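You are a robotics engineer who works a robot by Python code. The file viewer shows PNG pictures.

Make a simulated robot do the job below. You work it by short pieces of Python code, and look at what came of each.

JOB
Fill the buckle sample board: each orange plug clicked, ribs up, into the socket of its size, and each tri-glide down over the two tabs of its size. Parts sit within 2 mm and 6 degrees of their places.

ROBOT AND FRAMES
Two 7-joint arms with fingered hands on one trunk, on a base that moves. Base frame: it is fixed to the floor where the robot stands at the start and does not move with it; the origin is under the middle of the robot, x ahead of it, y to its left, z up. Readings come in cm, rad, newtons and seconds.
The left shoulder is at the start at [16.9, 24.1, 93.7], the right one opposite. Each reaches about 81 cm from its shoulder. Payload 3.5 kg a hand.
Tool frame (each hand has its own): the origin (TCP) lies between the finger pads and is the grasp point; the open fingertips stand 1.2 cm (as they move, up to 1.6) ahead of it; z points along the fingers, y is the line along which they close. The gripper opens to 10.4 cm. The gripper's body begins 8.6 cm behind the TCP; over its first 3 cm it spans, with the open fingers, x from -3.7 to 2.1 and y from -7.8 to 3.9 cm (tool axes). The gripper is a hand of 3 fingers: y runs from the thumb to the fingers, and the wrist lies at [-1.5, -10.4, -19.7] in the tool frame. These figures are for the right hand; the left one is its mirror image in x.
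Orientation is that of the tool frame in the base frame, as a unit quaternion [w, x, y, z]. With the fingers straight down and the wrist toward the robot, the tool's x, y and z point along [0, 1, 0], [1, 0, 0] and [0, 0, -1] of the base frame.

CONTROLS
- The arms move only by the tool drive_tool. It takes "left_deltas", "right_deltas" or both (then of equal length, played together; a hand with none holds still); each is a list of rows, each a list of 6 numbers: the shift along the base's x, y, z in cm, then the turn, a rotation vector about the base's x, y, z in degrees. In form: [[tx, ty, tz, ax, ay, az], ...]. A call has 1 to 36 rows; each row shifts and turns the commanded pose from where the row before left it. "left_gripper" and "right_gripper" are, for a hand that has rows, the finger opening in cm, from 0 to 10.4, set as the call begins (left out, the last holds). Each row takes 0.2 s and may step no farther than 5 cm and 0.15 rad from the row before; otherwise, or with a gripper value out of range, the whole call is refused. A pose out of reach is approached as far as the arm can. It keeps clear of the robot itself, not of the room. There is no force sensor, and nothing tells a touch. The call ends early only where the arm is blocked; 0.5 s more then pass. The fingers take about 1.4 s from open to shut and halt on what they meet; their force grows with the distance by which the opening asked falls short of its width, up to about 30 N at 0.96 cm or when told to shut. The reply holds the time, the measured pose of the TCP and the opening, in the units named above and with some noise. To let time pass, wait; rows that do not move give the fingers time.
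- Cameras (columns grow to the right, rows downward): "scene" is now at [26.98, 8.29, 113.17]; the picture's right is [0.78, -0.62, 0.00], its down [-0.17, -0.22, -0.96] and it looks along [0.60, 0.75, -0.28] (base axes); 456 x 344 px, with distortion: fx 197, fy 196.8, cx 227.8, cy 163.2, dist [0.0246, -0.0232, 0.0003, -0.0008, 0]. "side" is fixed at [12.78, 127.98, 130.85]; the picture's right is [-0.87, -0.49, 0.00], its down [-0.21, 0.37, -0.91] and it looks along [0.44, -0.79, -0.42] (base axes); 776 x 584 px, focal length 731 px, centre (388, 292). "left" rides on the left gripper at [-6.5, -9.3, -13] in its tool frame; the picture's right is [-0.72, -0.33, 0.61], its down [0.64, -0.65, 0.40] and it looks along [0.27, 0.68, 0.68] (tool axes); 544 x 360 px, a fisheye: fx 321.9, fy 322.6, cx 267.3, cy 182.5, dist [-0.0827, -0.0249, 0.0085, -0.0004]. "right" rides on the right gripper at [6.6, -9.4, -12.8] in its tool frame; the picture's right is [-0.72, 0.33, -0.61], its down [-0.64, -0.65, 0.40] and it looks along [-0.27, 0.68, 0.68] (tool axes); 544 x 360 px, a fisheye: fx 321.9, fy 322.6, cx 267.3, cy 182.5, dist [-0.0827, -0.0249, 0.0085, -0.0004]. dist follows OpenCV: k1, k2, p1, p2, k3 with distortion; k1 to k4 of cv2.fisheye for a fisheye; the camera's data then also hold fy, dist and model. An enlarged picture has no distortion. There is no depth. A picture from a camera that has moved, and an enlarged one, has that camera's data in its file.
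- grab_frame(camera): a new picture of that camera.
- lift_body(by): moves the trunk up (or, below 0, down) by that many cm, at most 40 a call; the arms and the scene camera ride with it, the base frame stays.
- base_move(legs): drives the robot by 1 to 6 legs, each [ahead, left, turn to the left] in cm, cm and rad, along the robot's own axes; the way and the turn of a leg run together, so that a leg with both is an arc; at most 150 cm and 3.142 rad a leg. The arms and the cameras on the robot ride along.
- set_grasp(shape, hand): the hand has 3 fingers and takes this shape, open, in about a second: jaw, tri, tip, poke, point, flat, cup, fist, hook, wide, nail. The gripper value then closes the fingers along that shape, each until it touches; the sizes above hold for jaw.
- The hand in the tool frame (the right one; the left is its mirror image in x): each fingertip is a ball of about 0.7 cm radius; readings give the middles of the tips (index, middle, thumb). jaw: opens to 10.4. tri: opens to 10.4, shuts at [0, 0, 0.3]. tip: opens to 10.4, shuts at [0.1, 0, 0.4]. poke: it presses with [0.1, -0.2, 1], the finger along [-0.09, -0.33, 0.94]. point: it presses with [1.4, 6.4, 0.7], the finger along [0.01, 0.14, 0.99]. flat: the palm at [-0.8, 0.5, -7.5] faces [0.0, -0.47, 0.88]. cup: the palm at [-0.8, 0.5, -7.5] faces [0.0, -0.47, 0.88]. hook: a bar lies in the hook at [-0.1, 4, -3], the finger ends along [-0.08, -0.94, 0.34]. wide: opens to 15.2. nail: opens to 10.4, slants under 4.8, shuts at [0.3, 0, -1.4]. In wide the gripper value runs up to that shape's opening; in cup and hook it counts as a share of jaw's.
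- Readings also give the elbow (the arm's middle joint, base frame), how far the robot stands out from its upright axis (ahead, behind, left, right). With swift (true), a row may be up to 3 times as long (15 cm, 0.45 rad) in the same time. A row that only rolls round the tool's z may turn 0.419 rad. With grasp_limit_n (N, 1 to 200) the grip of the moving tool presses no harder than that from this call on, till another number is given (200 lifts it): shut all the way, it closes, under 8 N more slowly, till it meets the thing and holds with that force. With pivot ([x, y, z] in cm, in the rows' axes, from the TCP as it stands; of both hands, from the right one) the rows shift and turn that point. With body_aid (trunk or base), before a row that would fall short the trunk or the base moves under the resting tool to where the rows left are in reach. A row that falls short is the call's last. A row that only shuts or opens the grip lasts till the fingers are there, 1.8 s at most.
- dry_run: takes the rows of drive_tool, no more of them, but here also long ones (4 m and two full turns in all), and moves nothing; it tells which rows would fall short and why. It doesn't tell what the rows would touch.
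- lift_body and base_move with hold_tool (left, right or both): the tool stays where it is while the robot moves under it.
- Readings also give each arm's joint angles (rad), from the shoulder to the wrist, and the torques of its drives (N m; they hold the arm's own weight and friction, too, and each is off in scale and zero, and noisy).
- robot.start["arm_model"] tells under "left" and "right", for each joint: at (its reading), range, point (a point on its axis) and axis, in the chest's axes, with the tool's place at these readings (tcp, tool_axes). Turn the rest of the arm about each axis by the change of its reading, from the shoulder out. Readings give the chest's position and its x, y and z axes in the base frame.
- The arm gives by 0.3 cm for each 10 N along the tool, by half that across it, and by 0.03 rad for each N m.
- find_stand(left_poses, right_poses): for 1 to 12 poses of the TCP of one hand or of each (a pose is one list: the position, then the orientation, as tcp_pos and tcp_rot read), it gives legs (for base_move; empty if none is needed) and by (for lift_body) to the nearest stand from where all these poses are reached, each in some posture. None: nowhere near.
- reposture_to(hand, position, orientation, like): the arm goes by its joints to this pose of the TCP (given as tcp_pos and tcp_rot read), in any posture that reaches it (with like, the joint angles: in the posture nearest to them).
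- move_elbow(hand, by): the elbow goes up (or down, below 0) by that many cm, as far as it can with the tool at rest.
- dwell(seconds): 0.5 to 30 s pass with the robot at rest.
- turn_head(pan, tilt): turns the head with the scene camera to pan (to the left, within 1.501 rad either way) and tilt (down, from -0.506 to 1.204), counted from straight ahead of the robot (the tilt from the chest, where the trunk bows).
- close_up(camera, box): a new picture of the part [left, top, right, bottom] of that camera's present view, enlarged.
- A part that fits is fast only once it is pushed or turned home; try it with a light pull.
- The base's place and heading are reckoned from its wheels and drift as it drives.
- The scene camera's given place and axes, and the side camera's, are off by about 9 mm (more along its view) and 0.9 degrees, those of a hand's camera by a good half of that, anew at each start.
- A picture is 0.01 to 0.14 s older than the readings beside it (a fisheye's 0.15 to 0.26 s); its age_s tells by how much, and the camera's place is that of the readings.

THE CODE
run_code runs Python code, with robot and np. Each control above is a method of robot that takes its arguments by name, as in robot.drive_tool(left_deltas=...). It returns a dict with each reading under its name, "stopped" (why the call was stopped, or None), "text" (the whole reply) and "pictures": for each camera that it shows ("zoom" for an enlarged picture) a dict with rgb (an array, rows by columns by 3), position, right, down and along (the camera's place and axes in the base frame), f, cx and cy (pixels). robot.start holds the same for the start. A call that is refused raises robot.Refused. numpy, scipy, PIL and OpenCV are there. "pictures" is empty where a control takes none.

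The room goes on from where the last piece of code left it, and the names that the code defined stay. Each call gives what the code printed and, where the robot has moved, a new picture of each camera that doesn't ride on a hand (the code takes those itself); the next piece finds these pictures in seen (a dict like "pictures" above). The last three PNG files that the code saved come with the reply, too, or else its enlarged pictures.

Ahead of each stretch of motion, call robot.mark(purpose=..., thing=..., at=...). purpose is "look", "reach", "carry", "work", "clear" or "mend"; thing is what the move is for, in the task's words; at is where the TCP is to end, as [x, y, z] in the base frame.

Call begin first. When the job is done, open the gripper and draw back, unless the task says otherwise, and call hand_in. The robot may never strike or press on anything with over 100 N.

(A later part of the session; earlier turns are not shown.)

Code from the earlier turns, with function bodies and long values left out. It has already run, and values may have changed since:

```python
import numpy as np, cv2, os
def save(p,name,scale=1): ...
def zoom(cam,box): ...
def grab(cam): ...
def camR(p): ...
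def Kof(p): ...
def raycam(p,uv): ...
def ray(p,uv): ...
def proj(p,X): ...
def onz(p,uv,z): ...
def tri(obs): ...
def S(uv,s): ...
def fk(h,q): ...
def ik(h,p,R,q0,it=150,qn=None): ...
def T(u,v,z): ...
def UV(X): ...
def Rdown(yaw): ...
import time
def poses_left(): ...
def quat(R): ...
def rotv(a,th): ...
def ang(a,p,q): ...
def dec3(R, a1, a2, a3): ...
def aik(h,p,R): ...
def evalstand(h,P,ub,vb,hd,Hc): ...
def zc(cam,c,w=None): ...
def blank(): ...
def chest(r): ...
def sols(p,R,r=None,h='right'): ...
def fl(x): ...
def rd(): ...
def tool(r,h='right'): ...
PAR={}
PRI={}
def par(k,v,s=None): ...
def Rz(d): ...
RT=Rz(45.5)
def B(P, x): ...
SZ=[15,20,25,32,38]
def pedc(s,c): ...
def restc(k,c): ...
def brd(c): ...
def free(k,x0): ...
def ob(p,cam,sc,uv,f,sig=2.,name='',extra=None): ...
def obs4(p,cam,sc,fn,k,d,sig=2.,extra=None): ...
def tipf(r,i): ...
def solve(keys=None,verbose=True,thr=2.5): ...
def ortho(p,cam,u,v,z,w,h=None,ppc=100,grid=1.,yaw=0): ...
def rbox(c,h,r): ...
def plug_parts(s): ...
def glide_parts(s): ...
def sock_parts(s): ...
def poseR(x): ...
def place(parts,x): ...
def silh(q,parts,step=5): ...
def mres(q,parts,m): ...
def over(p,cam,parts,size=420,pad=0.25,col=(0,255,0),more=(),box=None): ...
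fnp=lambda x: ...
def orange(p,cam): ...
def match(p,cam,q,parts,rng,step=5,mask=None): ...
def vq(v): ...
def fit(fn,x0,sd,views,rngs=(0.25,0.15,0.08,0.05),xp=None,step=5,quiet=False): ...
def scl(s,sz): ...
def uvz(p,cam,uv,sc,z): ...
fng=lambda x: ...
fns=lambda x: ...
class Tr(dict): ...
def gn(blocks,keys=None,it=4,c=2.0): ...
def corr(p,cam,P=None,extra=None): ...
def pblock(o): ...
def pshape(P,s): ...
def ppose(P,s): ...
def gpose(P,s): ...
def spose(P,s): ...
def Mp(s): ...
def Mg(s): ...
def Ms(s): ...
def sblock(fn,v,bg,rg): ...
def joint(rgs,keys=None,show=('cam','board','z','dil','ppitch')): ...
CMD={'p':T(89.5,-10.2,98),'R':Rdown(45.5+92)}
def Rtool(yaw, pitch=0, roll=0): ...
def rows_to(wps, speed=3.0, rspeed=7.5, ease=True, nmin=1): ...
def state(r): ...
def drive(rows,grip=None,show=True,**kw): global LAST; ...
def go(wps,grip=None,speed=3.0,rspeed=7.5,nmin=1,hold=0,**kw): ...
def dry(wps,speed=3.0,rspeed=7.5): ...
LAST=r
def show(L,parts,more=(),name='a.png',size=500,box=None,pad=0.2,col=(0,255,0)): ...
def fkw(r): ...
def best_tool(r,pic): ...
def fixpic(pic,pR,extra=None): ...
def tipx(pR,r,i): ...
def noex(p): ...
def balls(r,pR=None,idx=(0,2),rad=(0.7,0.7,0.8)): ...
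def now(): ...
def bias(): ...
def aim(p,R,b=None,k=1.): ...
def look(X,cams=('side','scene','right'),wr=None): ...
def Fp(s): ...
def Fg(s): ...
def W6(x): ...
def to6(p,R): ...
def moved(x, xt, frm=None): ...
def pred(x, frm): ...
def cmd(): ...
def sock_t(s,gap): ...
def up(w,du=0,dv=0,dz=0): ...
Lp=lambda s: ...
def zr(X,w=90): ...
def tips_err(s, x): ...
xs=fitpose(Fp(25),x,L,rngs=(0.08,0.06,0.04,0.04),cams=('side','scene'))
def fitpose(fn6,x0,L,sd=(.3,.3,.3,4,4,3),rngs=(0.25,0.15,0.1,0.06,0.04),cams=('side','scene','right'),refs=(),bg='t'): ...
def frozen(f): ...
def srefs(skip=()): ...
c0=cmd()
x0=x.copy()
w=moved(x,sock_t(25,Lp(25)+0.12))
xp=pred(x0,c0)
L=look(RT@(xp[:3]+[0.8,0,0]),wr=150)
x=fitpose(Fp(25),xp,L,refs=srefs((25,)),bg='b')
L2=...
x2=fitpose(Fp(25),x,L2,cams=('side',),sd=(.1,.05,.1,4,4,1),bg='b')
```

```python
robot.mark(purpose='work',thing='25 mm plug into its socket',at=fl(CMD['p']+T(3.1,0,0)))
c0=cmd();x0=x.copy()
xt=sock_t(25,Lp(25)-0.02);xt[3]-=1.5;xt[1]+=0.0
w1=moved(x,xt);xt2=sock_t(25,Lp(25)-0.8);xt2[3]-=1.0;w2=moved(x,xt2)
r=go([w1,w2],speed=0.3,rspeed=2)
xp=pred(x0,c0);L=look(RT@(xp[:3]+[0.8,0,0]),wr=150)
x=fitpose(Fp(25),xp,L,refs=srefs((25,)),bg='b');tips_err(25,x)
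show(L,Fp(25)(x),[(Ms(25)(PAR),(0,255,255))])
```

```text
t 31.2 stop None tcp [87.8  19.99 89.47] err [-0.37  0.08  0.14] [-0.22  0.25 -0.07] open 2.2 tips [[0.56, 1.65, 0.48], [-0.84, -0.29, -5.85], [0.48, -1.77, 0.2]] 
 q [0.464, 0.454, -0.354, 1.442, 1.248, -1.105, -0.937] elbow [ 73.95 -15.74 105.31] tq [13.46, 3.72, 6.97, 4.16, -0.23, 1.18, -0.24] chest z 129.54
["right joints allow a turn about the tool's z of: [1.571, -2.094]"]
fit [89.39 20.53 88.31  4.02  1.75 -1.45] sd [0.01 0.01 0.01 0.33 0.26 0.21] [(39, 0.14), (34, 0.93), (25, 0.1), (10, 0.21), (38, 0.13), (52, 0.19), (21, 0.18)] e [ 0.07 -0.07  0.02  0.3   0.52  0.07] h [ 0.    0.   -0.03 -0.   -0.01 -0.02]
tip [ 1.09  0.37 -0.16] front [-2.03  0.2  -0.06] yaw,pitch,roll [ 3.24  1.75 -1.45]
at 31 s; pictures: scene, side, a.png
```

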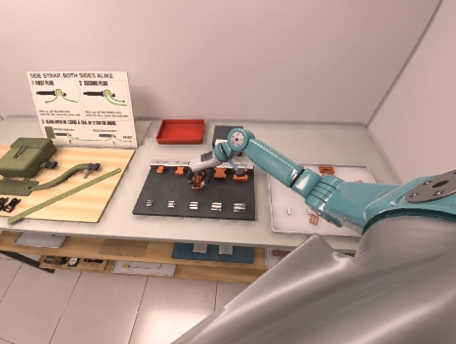

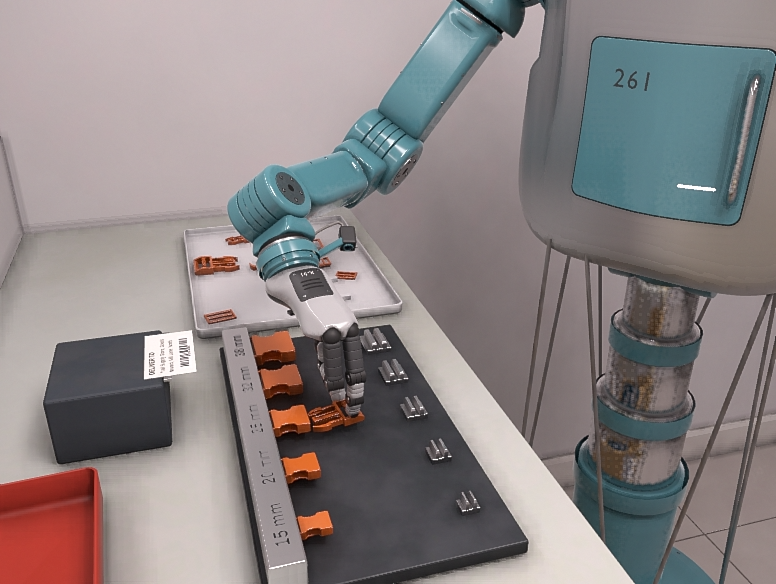

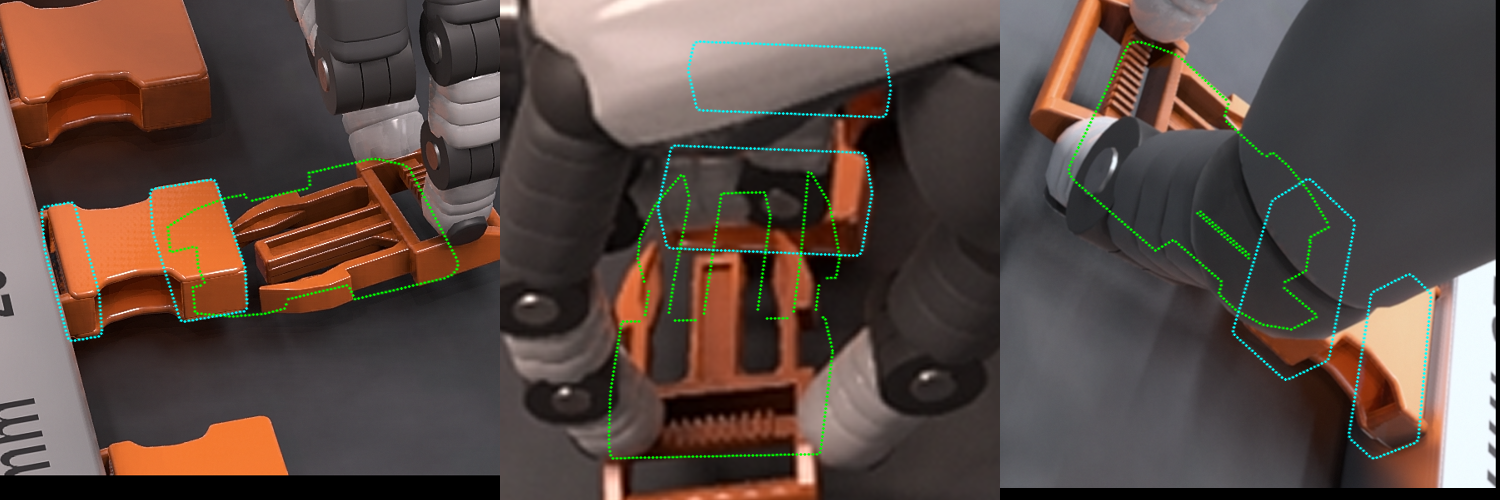

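```python
robot.mark(purpose='mend',thing='25 mm plug',at=fl(T(86.6,20.2,88.1)))
c0=cmd()
r=go([up(c0,-1.4,0,0),up(c0,-1.7,0,-1.1)],speed=0.6)
xp=np.array([87.5,20.4,87.25,2,2,0]);L=look(RT@(xp[:3]+[0.8,0,0]),wr=150)
x=fitpose(Fp(25),xp,L,refs=srefs((25,)),bg='b',rngs=(0.5,0.35,0.25,0.15,0.1,0.06,0.04));tips_err(25,x)
bl=balls(LAST,now());print([UV(b.mean(0)) for b in bl],min(UV(v)[:,2].min() for v in Fp(25)(x)))
show(L,Fp(25)(x),[(Ms(25)(PAR),(0,255,255))])
```

```text
t 32.8 stop None tcp [86.46 19.8  88.32] err [-0.01 -0.1   0.09] [-0.01 -0.16 -0.29] open 2.08 tips [[-0.04, 1.61, 0.44], [-0.84, -0.29, -5.85], [0.52, -1.89, 0.24]] 
 q [0.421, 0.449, -0.363, 1.478, 1.223, -1.073, -0.927] elbow [ 72.93 -16.02 104.45] tq [10.94, 2.11, 4.38, 5.61, 0.46, 0.42, 0.0] chest z 129.54
["right joints allow a turn about the tool's z of: [1.396, -2.269]"]
fit [87.26 20.25 87.24 -1.79  3.65 -1.08] sd [0.01 0.01 0.01 0.17 0.17 0.2 ] [(159, 0.05), (110, 0.23), (65, 0.03), (14, 0.2), (39, 0.09), (39, 0.42), (24, 0.27)] e [ 0.09  0.01 -0.    0.04  0.38 -0.19] h [-0.   -0.   -0.01 -0.   -0.   -0.01]
tip [-1.05 -0.2  -1.33] front [-4.17 -0.06 -1.13] yaw,pitch,roll [-2.57  3.65 -1.08]
[array([86.25, 21.52, 88.23]), array([86.22, 18.04, 87.56])] 86.71089673649082
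at 33 s; pictures: scene, side, a.png
```

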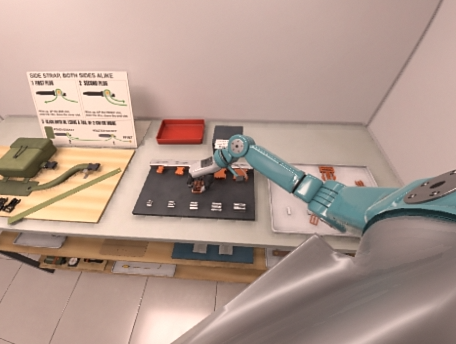

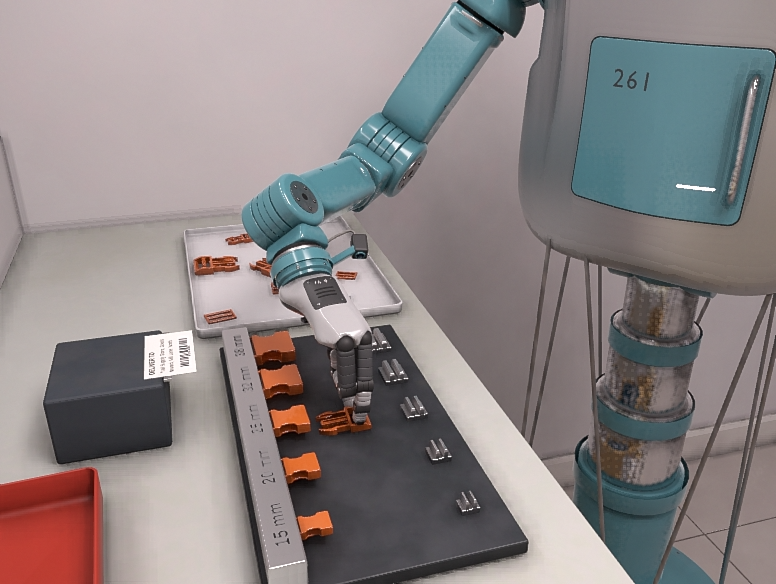

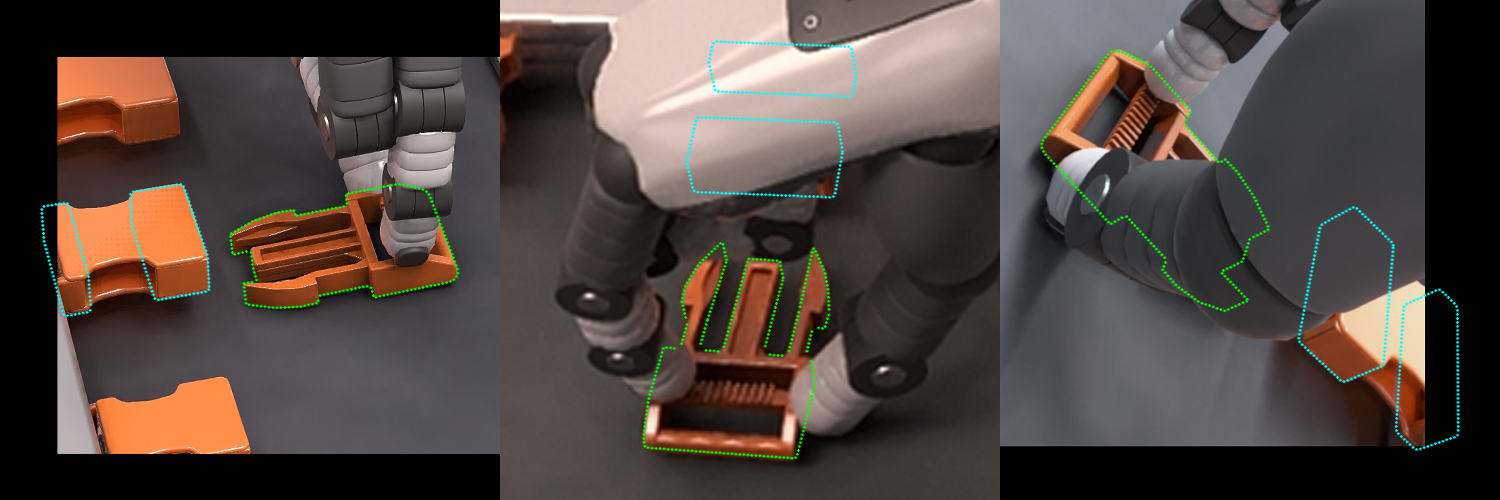

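```python
c0=cmd();b=bias();print(UV(b[0]),np.degrees(b[1])@RT)
w=aim(T(86.35,20.25,PAR['zb'][0]+1.17),Rtool(90,0,-1.0),b,0.6)
rows=[[0,0,0.1,0,0,0],[0,0,0.05,0,0,0]];CMD['p']=c0[0]+[0,0,.15];rows+=rows_to([w],speed=1,rspeed=4);CMD['p']=c0[0]
r=drive(rows,grip=4.6,grasp_limit_n=5)
xp=np.array([87.26,20.25,87.06,-1,2.4,0]);L=look(RT@(xp[:3]+[0.8,0,0]),wr=150)
x=fitpose(Fp(25),xp,L,refs=srefs((25,)),bg='b',rngs=(0.4,0.25,0.15,0.1,0.06,0.04));tips_err(25,x)
bl=balls(LAST,now());print([UV(b.mean(0)) for b in bl],min(UV(v)[:,2].min() for v in Fp(25)(x)))
show(L,Fp(25)(x),[(bl,(0,255,255))])
```

```text
[ 0.   -0.04  0.03] [-0.05 -0.1  -0.34]
t 34.9 stop None tcp [86.42 20.19 87.81] err [ 0.07 -0.08  0.03] [-0.3  -0.12  0.09] open 4.66 tips [[-0.01, 3.03, 0.39], [-0.89, -0.42, -4.72], [-0.06, -3.15, 0.3]] 
 q [0.487, 0.417, -0.471, 1.55, 0.871, -1.169, -0.527] elbow [ 73.68 -14.59 104.92] tq [10.73, 1.34, 3.53, 4.27, 0.21, 0.25, -0.06] chest z 129.54
["right joints allow a turn about the tool's z of: [1.571, -1.571]"]
fit [87.24 20.43 87.11 -0.54  2.27  0.5 ] sd [0.01 0.01 0.01 0.17 0.21 0.19] [(107, 0.04), (110, 0.3), (161, 0.07), (12, 0.15), (35, 0.12), (41, 0.16), (21, 0.24)] e [ 0.07 -0.02  0.03  0.1   0.26 -0.08] h [ 0.01  0.   -0.01 -0.01  0.   -0.01]
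tip [-1.06  0.05 -1.38] front [-4.18  0.12 -1.25] yaw,pitch,roll [-1.32  2.27  0.5 ]
[array([86.45, 23.26, 87.47]), array([86.53, 17.08, 87.47])] 86.65976246869775
at 35 s; pictures: scene, side, a.png
```

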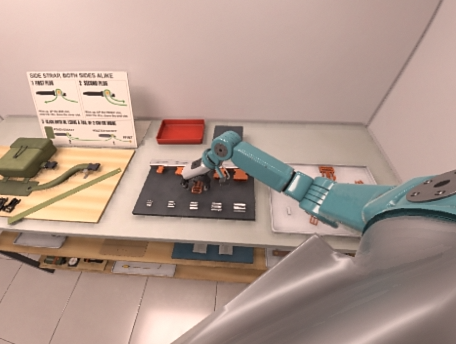

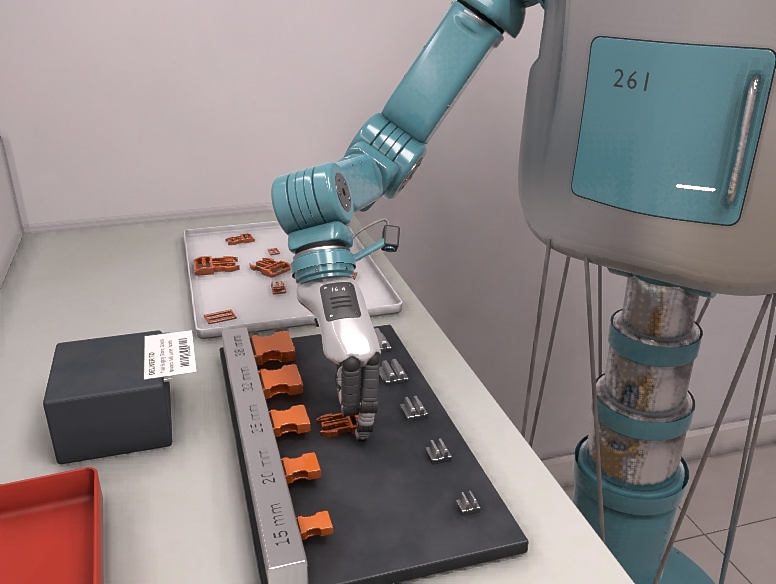

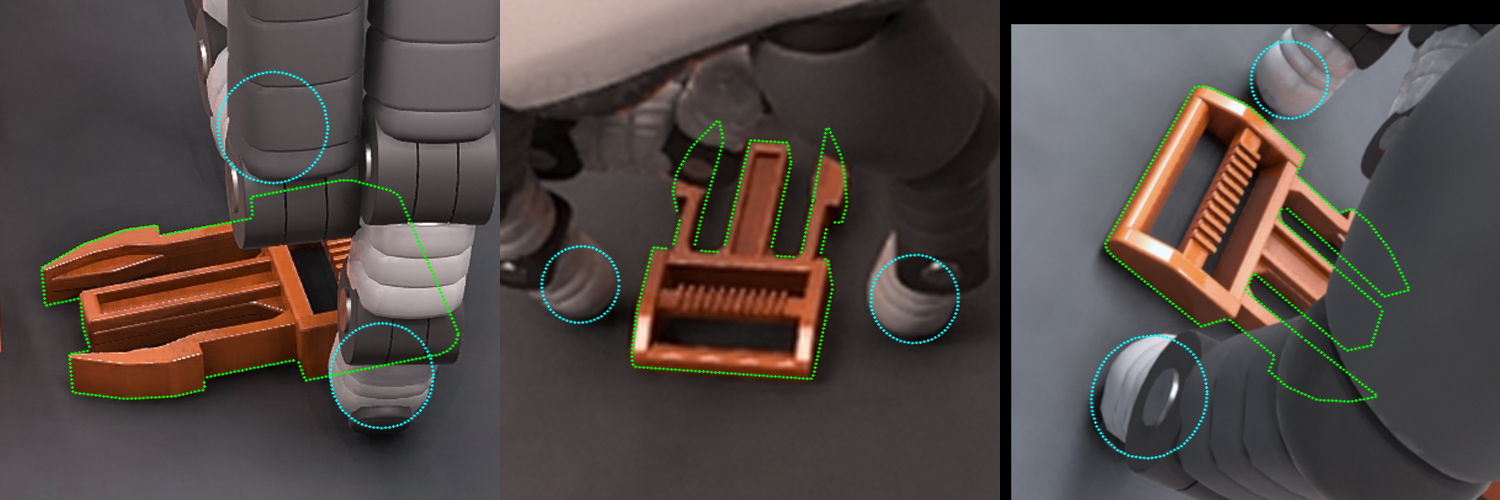

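```python
c0=cmd()
r=go([up(c0,-0.12,0.22,-0.13)],speed=1,show=False);print(UV(now()[0]))
r=drive([[0.]*6],grip=0,grasp_limit_n=5)
L=look(RT@(x[:3]+[0.8,0,0]),wr=150)
x=fitpose(Fp(25),x,L,refs=srefs((25,)),bg='b');tips_err(25,x)
def inhand(x):
    bl=balls(LAST,now());pp,RR=W6(x);print('balls in part',[RR.T@(b.mean(0)-pp) for b in bl]);return bl
bl=inhand(x)
show(L,Fp(25)(x),[(bl,(0,255,255))])
```

```text
[86.42 20.54 87.92]
t 37.6 stop None tcp [86.28 20.45 87.9 ] err [ 0.05 -0.05  0.25] [-0.41 -0.07  0.09] open 2.75 tips [[-0.02, 1.78, 0.41], [-0.92, -0.41, -5.18], [0.0, -2.58, 0.29]] 
 q [0.492, 0.41, -0.476, 1.545, 0.866, -1.171, -0.525] elbow [ 73.84 -13.91 104.85] tq [9.56, 1.29, 2.77, 3.89, 0.16, 0.41, -0.04] chest z 129.55
["right joints allow a turn about the tool's z of: [1.571, -1.396]"]
fit [87.27 20.24 87.12  1.32  2.01  0.48] sd [0.01 0.01 0.01 0.18 0.2  0.2 ] [(117, 0.04), (106, 0.38), (96, 0.06), (10, 0.15), (32, 0.1), (41, 0.15), (19, 0.13)] e [ 0.03  0.04  0.02 -0.23  0.13 -0.01] h [ 0.    0.   -0.   -0.01  0.   -0.  ]
tip [-1.02 -0.04 -1.36] front [-4.15 -0.07 -1.25] yaw,pitch,roll [0.54 2.01 0.48]
balls in part [array([-0.87,  2.13,  0.41]), array([-0.97, -2.23,  0.51])]
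at 38 s; pictures: scene, side, a.png
```

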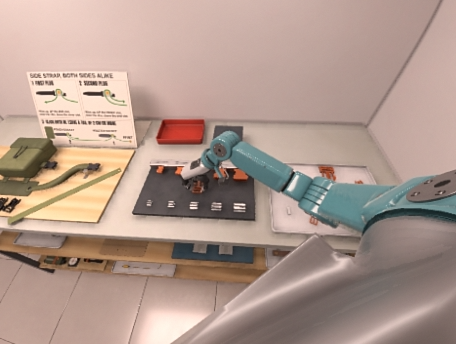

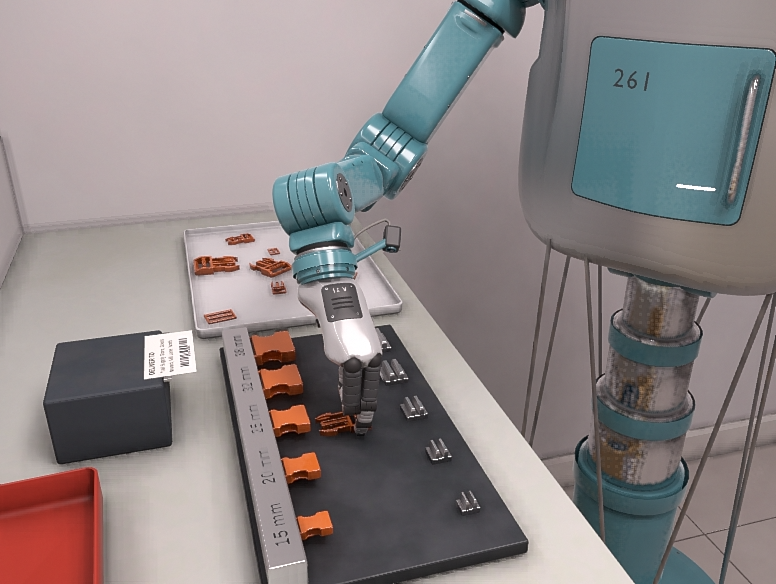

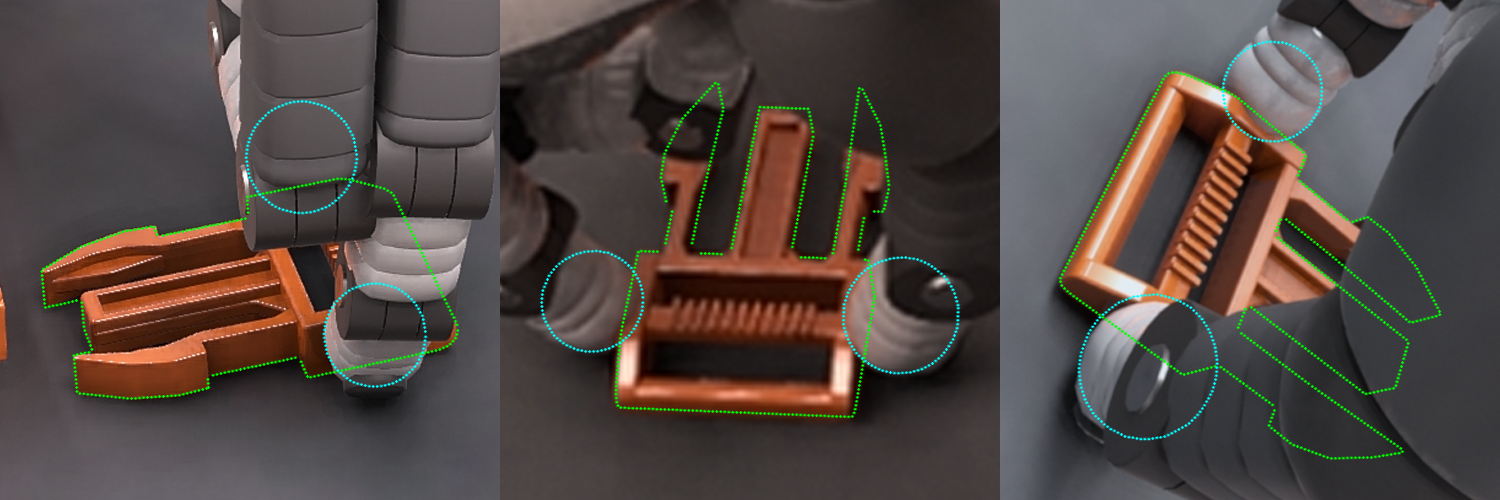

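```python
robot.mark(purpose='carry',thing='25 mm plug',at=fl(T(87.1,20.5,89)))
c0=cmd();c0=(c0[0]+[0,0,0.08],c0[1]);x0=x.copy();w=moved(x,sock_t(25,Lp(25)+0.3),c0);print(UV(w[0]))
r=go([up(c0,0,0,0.7),w],speed=0.5,rspeed=3)
xp=pred(x0,c0);L=look(RT@(xp[:3]+[0.8,0,0]),wr=150)
x=fitpose(Fp(25),xp,L,refs=srefs((25,)),bg='b');tips_err(25,x);bl=inhand(x)
show(L,Fp(25)(x),[(Ms(25)(PAR)+bl,(0,255,255))])
```

```text
[86.93 20.59 88.93]
t 39.0 stop None tcp [86.95 20.41 89.07] err [ 0.02 -0.18  0.14] [0.01 0.1  0.09] open 2.65 tips [[-0.02, 1.78, 0.41], [-0.99, -0.29, -5.79], [0.05, -2.46, 0.34]] 
 q [0.504, 0.419, -0.478, 1.58, 0.836, -1.187, -0.496] elbow [ 74.09 -14.   104.94] tq [12.09, 1.67, 4.56, 5.61, 0.26, 0.45, -0.03] chest z 129.54
["right joints allow a turn about the tool's z of: [1.571, -1.571]"]
fit [87.89 20.37 88.29 -0.14  0.47  0.07] sd [0.01 0.01 0.01 0.18 0.19 0.2 ] [(116, 0.05), (99, 0.38), (99, 0.07), (13, 0.12), (22, 0.1), (33, 0.18), (22, 0.13)] e [ 0.09 -0.    0.04  0.04  0.27 -0.18] h [-0.   -0.   -0.01 -0.01 -0.   -0.02]
tip [-0.4  0.  -0.1] front [-3.53  0.05 -0.08] yaw,pitch,roll [-0.92  0.47  0.07]
balls in part [array([-0.93,  1.95,  0.35]), array([-1.01, -2.29,  0.38])]
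at 39 s; pictures: scene, side, a.png
```

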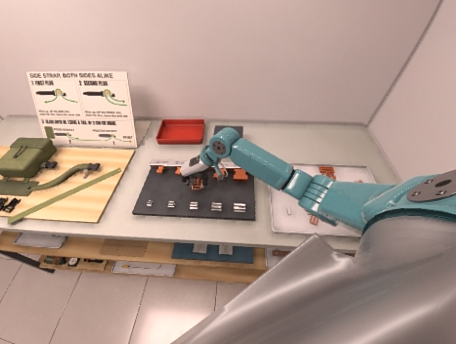

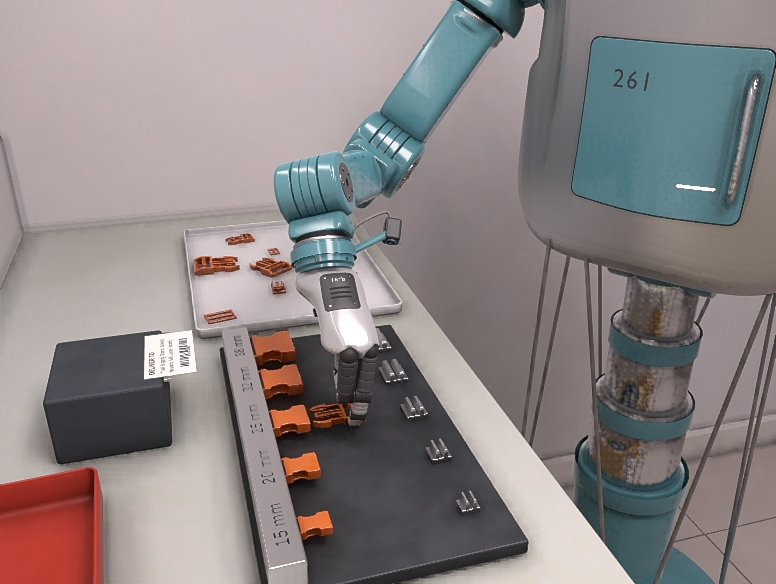

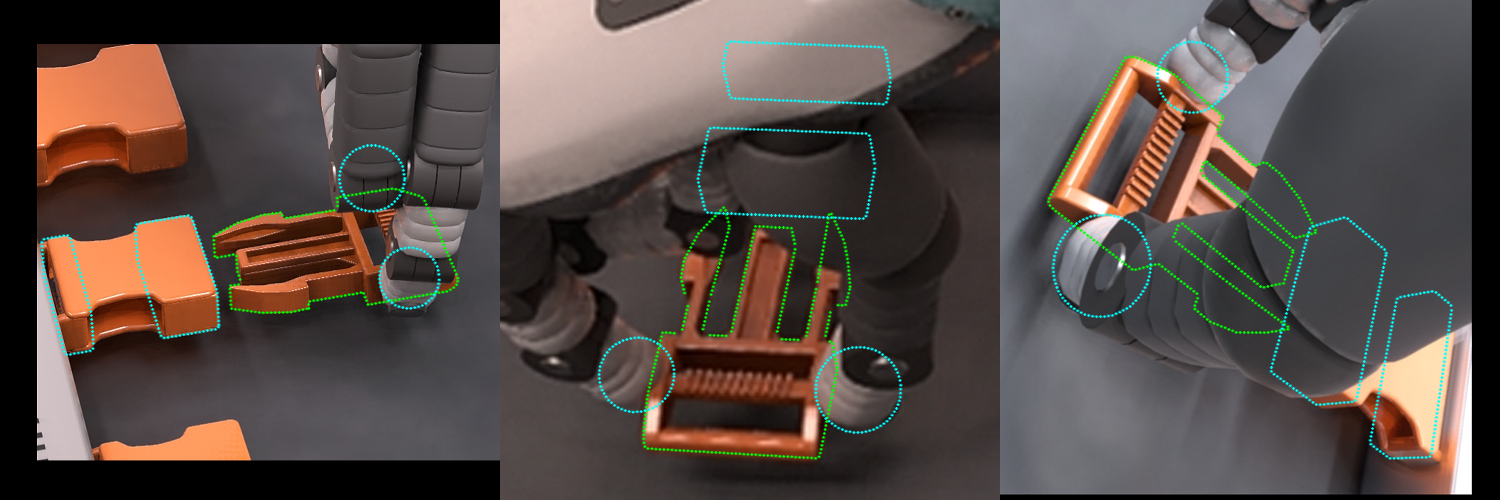

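```python
robot.mark(purpose='work',thing='25 mm plug into its socket',at=fl(CMD['p']+T(3.5,0,0)))
c0=cmd();x0=x.copy()
w1=up(moved(x,sock_t(25,Lp(25)+0.15)),0,0,0.02);w2=up(moved(x,sock_t(25,Lp(25)-0.9)),0,0,0.02)
rows=rows_to([w1],speed=1);sv=cmd();CMD['p'],CMD['R']=w1;rows+=rows_to([w2],speed=0.3,ease=False);CMD['p'],CMD['R']=sv
r=drive(rows)
xp=pred(x0,c0);L=look(RT@(xp[:3]+[0.8,0,0]),wr=150)
x=fitpose(Fp(25),xp,L,refs=srefs((25,)),bg='b');tips_err(25,x);bl=inhand(x)
show(L,Fp(25)(x),[(Ms(25)(PAR)+bl,(0,255,255))])
```

```text
t 40.5 stop None tcp [88.22 20.47 89.1 ] err [-0.01 -0.07  0.08] [ 0.05 -0.05  0.04] open 2.82 tips [[-0.02, 1.78, 0.41], [-0.99, -0.29, -5.79], [0.05, -2.46, 0.34]] 
 q [0.529, 0.422, -0.476, 1.538, 0.86, -1.178, -0.543] elbow [ 74.56 -14.04 105.45] tq [13.08, 1.77, 5.24, 4.82, -0.14, 0.7, -0.09] chest z 129.54
["right joints allow a turn about the tool's z of: [1.745, -1.396]"]
fit [89.08 20.33 88.38  0.82  0.74  0.03] sd [0.01 0.01 0.01 0.18 0.22 0.2 ] [(61, 0.05), (80, 0.4), (109, 0.04), (11, 0.16), (24, 0.07), (34, 0.16), (24, 0.15)] e [ 0.04 -0.02 -0.    0.13  0.2  -0.07] h [ 0.   -0.   -0.01 -0.01 -0.   -0.01]
tip [ 0.79  0.   -0.02] front [-2.34 -0.    0.02] yaw,pitch,roll [0.04 0.74 0.03]
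balls in part [array([-0.81,  1.98,  0.33]), array([-0.9 , -2.26,  0.36])]
at 41 s; pictures: scene, side, a.png
```

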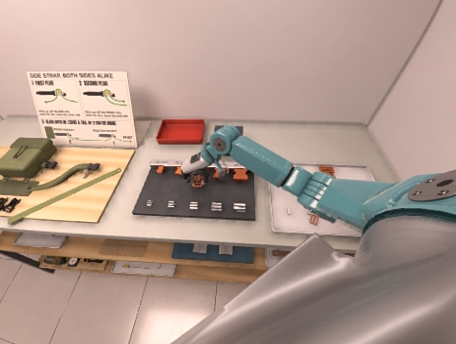

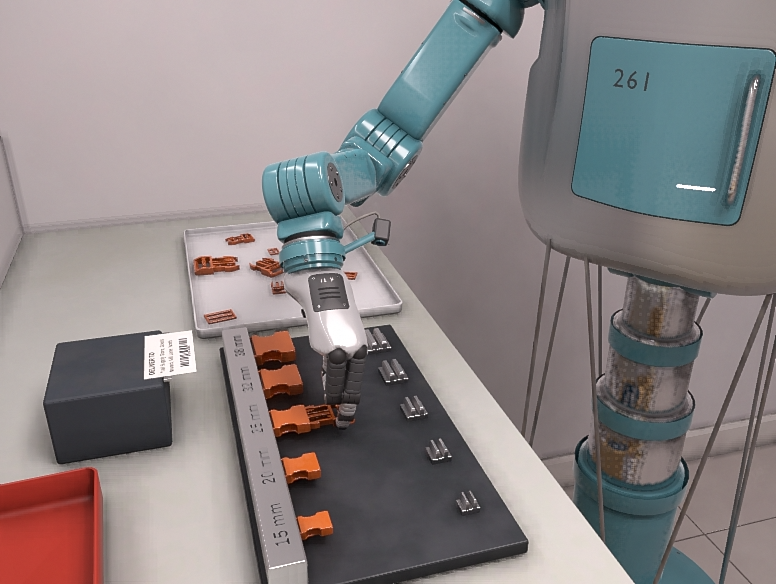

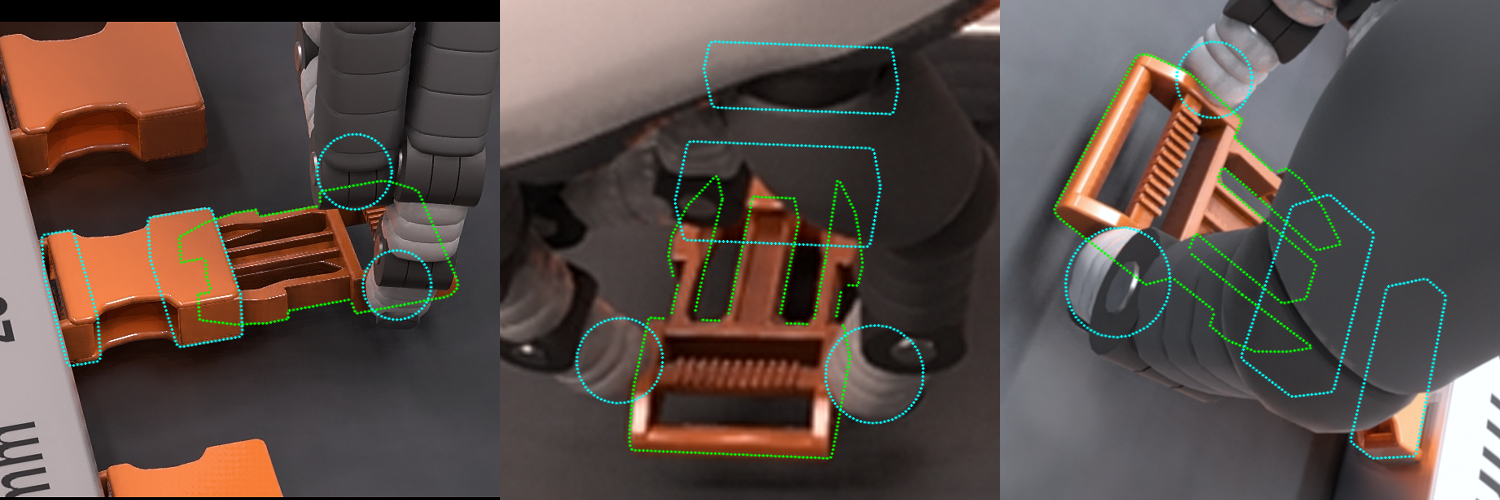

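```python
def push(d,dz=0,dv=0,speed=0.35,**kw):
    a=poseR(spose(PAR,25))@[d,dv,dz];return drive(rows_to([(CMD['p']+RT@a,CMD['R'])],speed=speed,ease=False),**kw)
c0=cmd();x0=x.copy()
r=push(1.2,-0.04,grip=0,grasp_limit_n=12)
xp=pred(x0,c0);xp[0]-=0.2;L=look(RT@(xp[:3]+[0.5,0,0]),wr=150)
x=fitpose(Fp(25),xp,L,refs=srefs((25,)),bg='b',rngs=(0.4,0.25,0.15,0.1,0.06,0.04));tips_err(25,x);bl=inhand(x)
show(L,Fp(25)(x),[(Ms(25)(PAR)+bl,(0,255,255))])
```

```text
t 41.6 stop None tcp [89.36 20.54 88.94] err [-0.07 -0.02 -0.04] [ 0.05 -0.05  0.04] open 2.82 tips [[0.14, 1.8, 0.4], [-0.91, -0.19, -5.84], [0.13, -2.48, 0.26]] 
 q [0.555, 0.422, -0.471, 1.487, 0.883, -1.173, -0.578] elbow [ 74.88 -13.5  105.8 ] tq [13.3, 2.9, 6.14, 4.15, -0.33, 0.84, -0.15] chest z 129.54
["right joints allow a turn about the tool's z of: [1.92, -1.222]"]
fit [90.12 20.35 88.37  0.65  1.75  0.47] sd [0.01 0.01 0.01 0.2  0.25 0.23] [(38, 0.08), (65, 0.45), (98, 0.09), (11, 0.25), (37, 0.11), (2, 0.11), (39, 0.16), (24, 0.1)] e [ 0.05 -0.   -0.05  0.12  0.37 -0.2 ] h [ 0.01 -0.   -0.01 -0.01  0.   -0.  ]
tip [ 1.83 -0.   -0.09] front [-1.3  0.   0. ] yaw,pitch,roll [-0.14  1.75  0.47]
balls in part [array([-0.85,  2.05,  0.19]), array([-0.85, -2.23,  0.32])]
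at 42 s; pictures: scene, side, a.png
```

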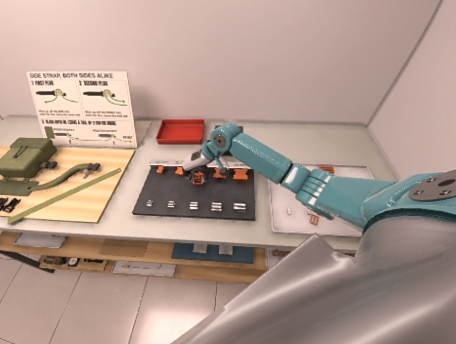

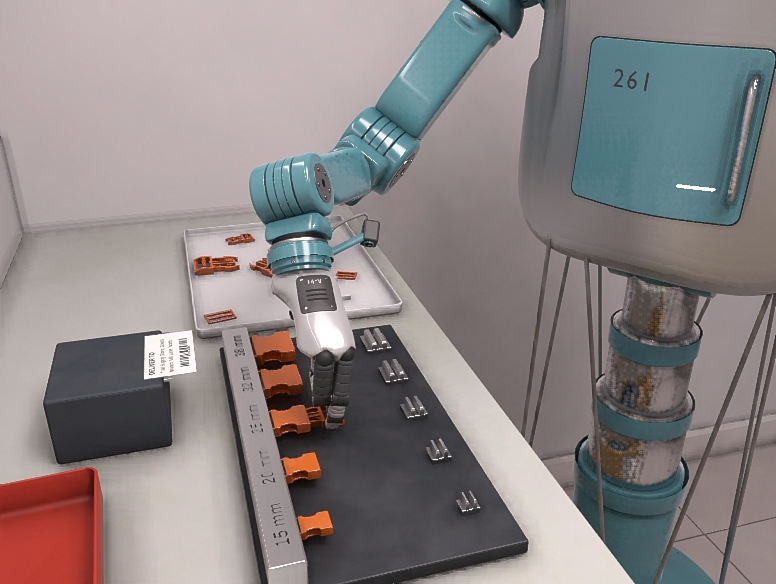

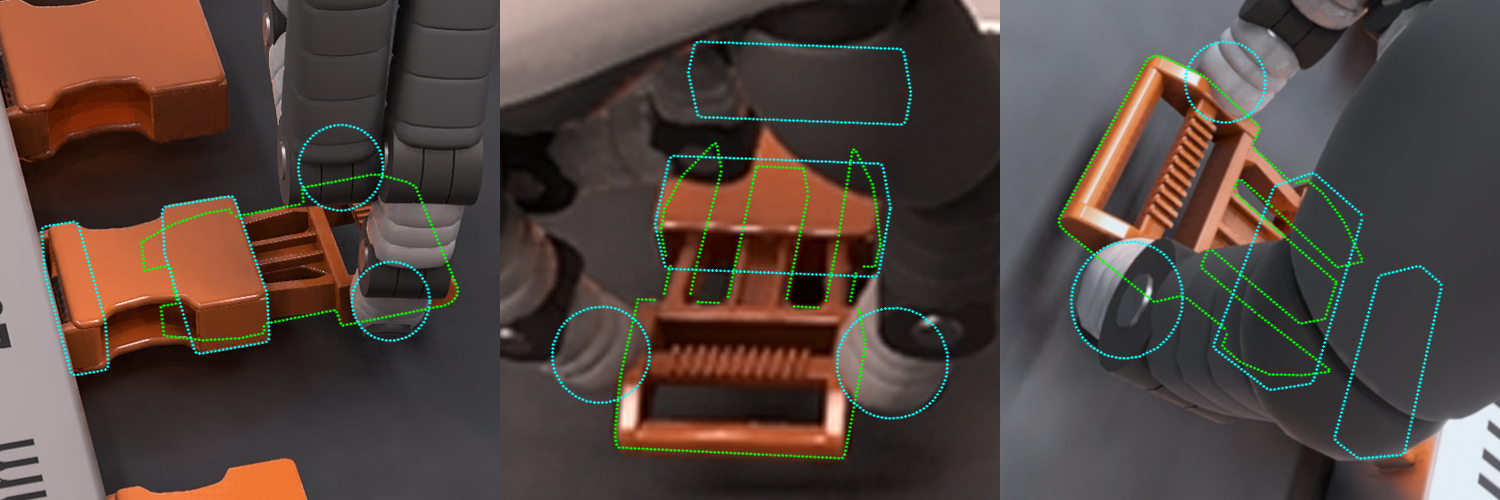

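```python
c0=cmd();x0=x.copy()
r=push(1.55,0.0)
xp=spose(PAR,25);L=look(RT@(xp[:3]+[0.3,0,0]),wr=150)
x=fitpose(Fp(25),xp,L,refs=srefs((25,)),bg='b');tips_err(25,x);bl=inhand(x)
show(L,Fp(25)(x),col=None)
```

```text
t 43.1 stop None tcp [90.63 20.54 88.97] err [-0.35 -0.03 -0.01] [-0.02  0.1   0.19] open 2.82 tips [[0.14, 1.8, 0.4], [-0.91, -0.19, -5.84], [0.18, -2.46, 0.32]] 
 q [0.59, 0.417, -0.468, 1.421, 0.911, -1.168, -0.62] elbow [ 75.64 -12.81 106.54] tq [14.78, 3.66, 7.05, 4.42, -0.89, 1.27, -0.21] chest z 129.54
["right joints allow a turn about the tool's z of: [2.967, -1.047]"]
fit [91.38 20.4  88.35  0.76  0.17  0.27] sd [0.01 0.01 0.03 0.27 0.63 0.54] [(16, 0.06), (53, 0.26), (68, 0.02), (10, 0.19), (40, 0.09), (5, 0.18), (33, 0.09), (24, 0.14)] e [ 0.05  0.01 -0.06 -0.02  0.43  0.08] h [-0.   -0.   -0.02 -0.01 -0.   -0.01]
tip [ 3.09  0.03 -0.02] front [-0.04  0.03 -0.01] yaw,pitch,roll [-0.02  0.17  0.27]
balls in part [array([-0.8 ,  2.05,  0.23]), array([-0.85, -2.21,  0.29])]
at 43 s; pictures: scene, side, a.png
```

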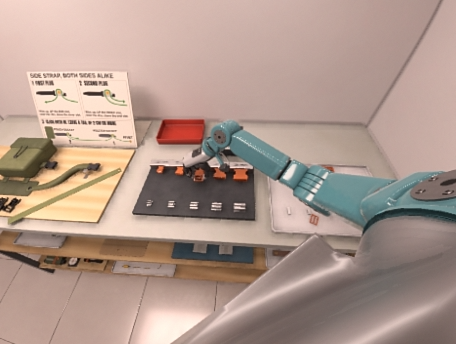

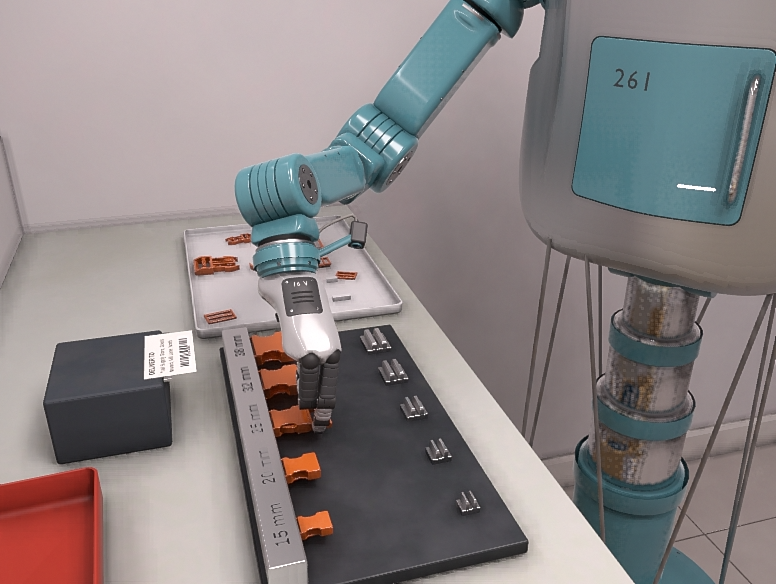

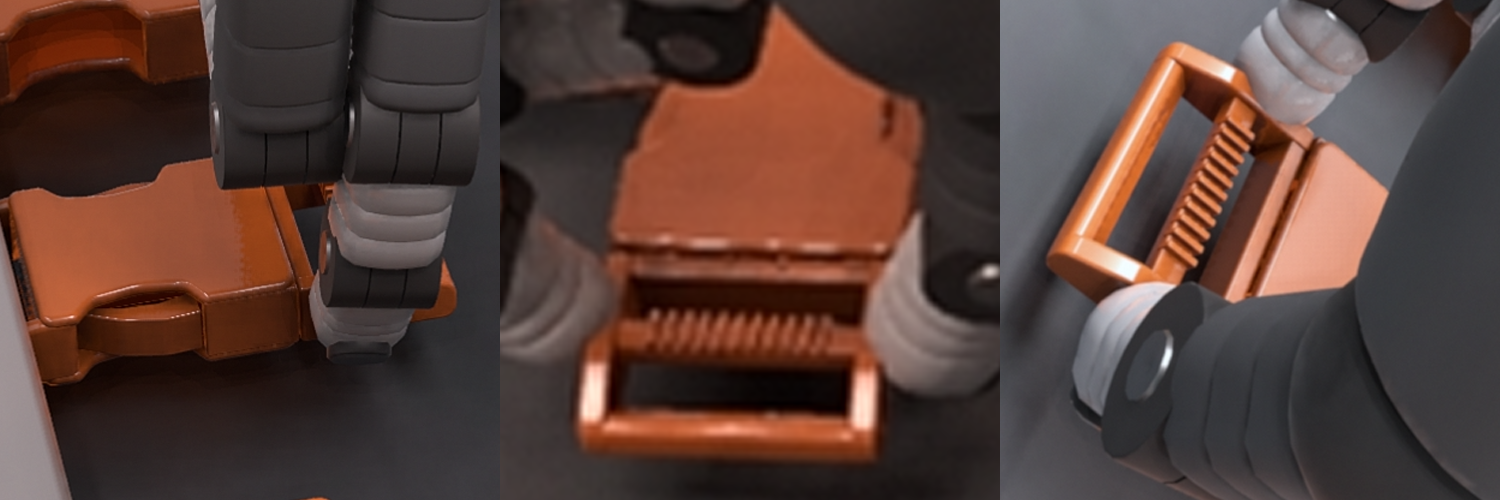

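```python
r=push(-0.75,0.0,speed=0.4)
L=look(RT@(xp[:3]+[0.3,0,0]),wr=150)
x=fitpose(Fp(25),xp,L,refs=srefs((25,)),bg='b');tips_err(25,x)
show(L,Fp(25)(x),col=None)
Wz=zc('side',(255,165),200);save(Wz,'b.png')
```

```text
t 43.8 stop None tcp [90.39 20.5  89.05] err [ 0.16 -0.06  0.07] [ 0.05 -0.05 -0.17] open 2.68 tips [[0.14, 1.8, 0.4], [-0.91, -0.19, -5.84], [0.06, -2.37, 0.26]] 
 q [0.578, 0.421, -0.469, 1.447, 0.895, -1.168, -0.602] elbow [ 75.48 -13.31 106.1 ] tq [11.86, 1.82, 3.96, 5.68, 0.38, 0.29, 0.03] chest z 129.5
["right joints allow a turn about the tool's z of: [1.92, -1.222]"]
fit [91.38 20.39 88.34  1.07 -0.25  0.9 ] sd [0.01 0.01 0.02 0.25 0.46 0.55] [(12, 0.09), (53, 0.33), (65, 0.04), (9, 0.19), (40, 0.12), (3, 0.38), (40, 0.11), (23, 0.15)] e [ 0.11  0.04 -0.   -0.18  0.35 -0.21] h [ 0.    0.   -0.01 -0.01 -0.   -0.  ]
tip [ 3.08  0.04 -0.01] front [-0.04  0.02 -0.03] yaw,pitch,roll [ 0.29 -0.25  0.9 ]
at 44 s; pictures: scene, side, a.png, b.png
```

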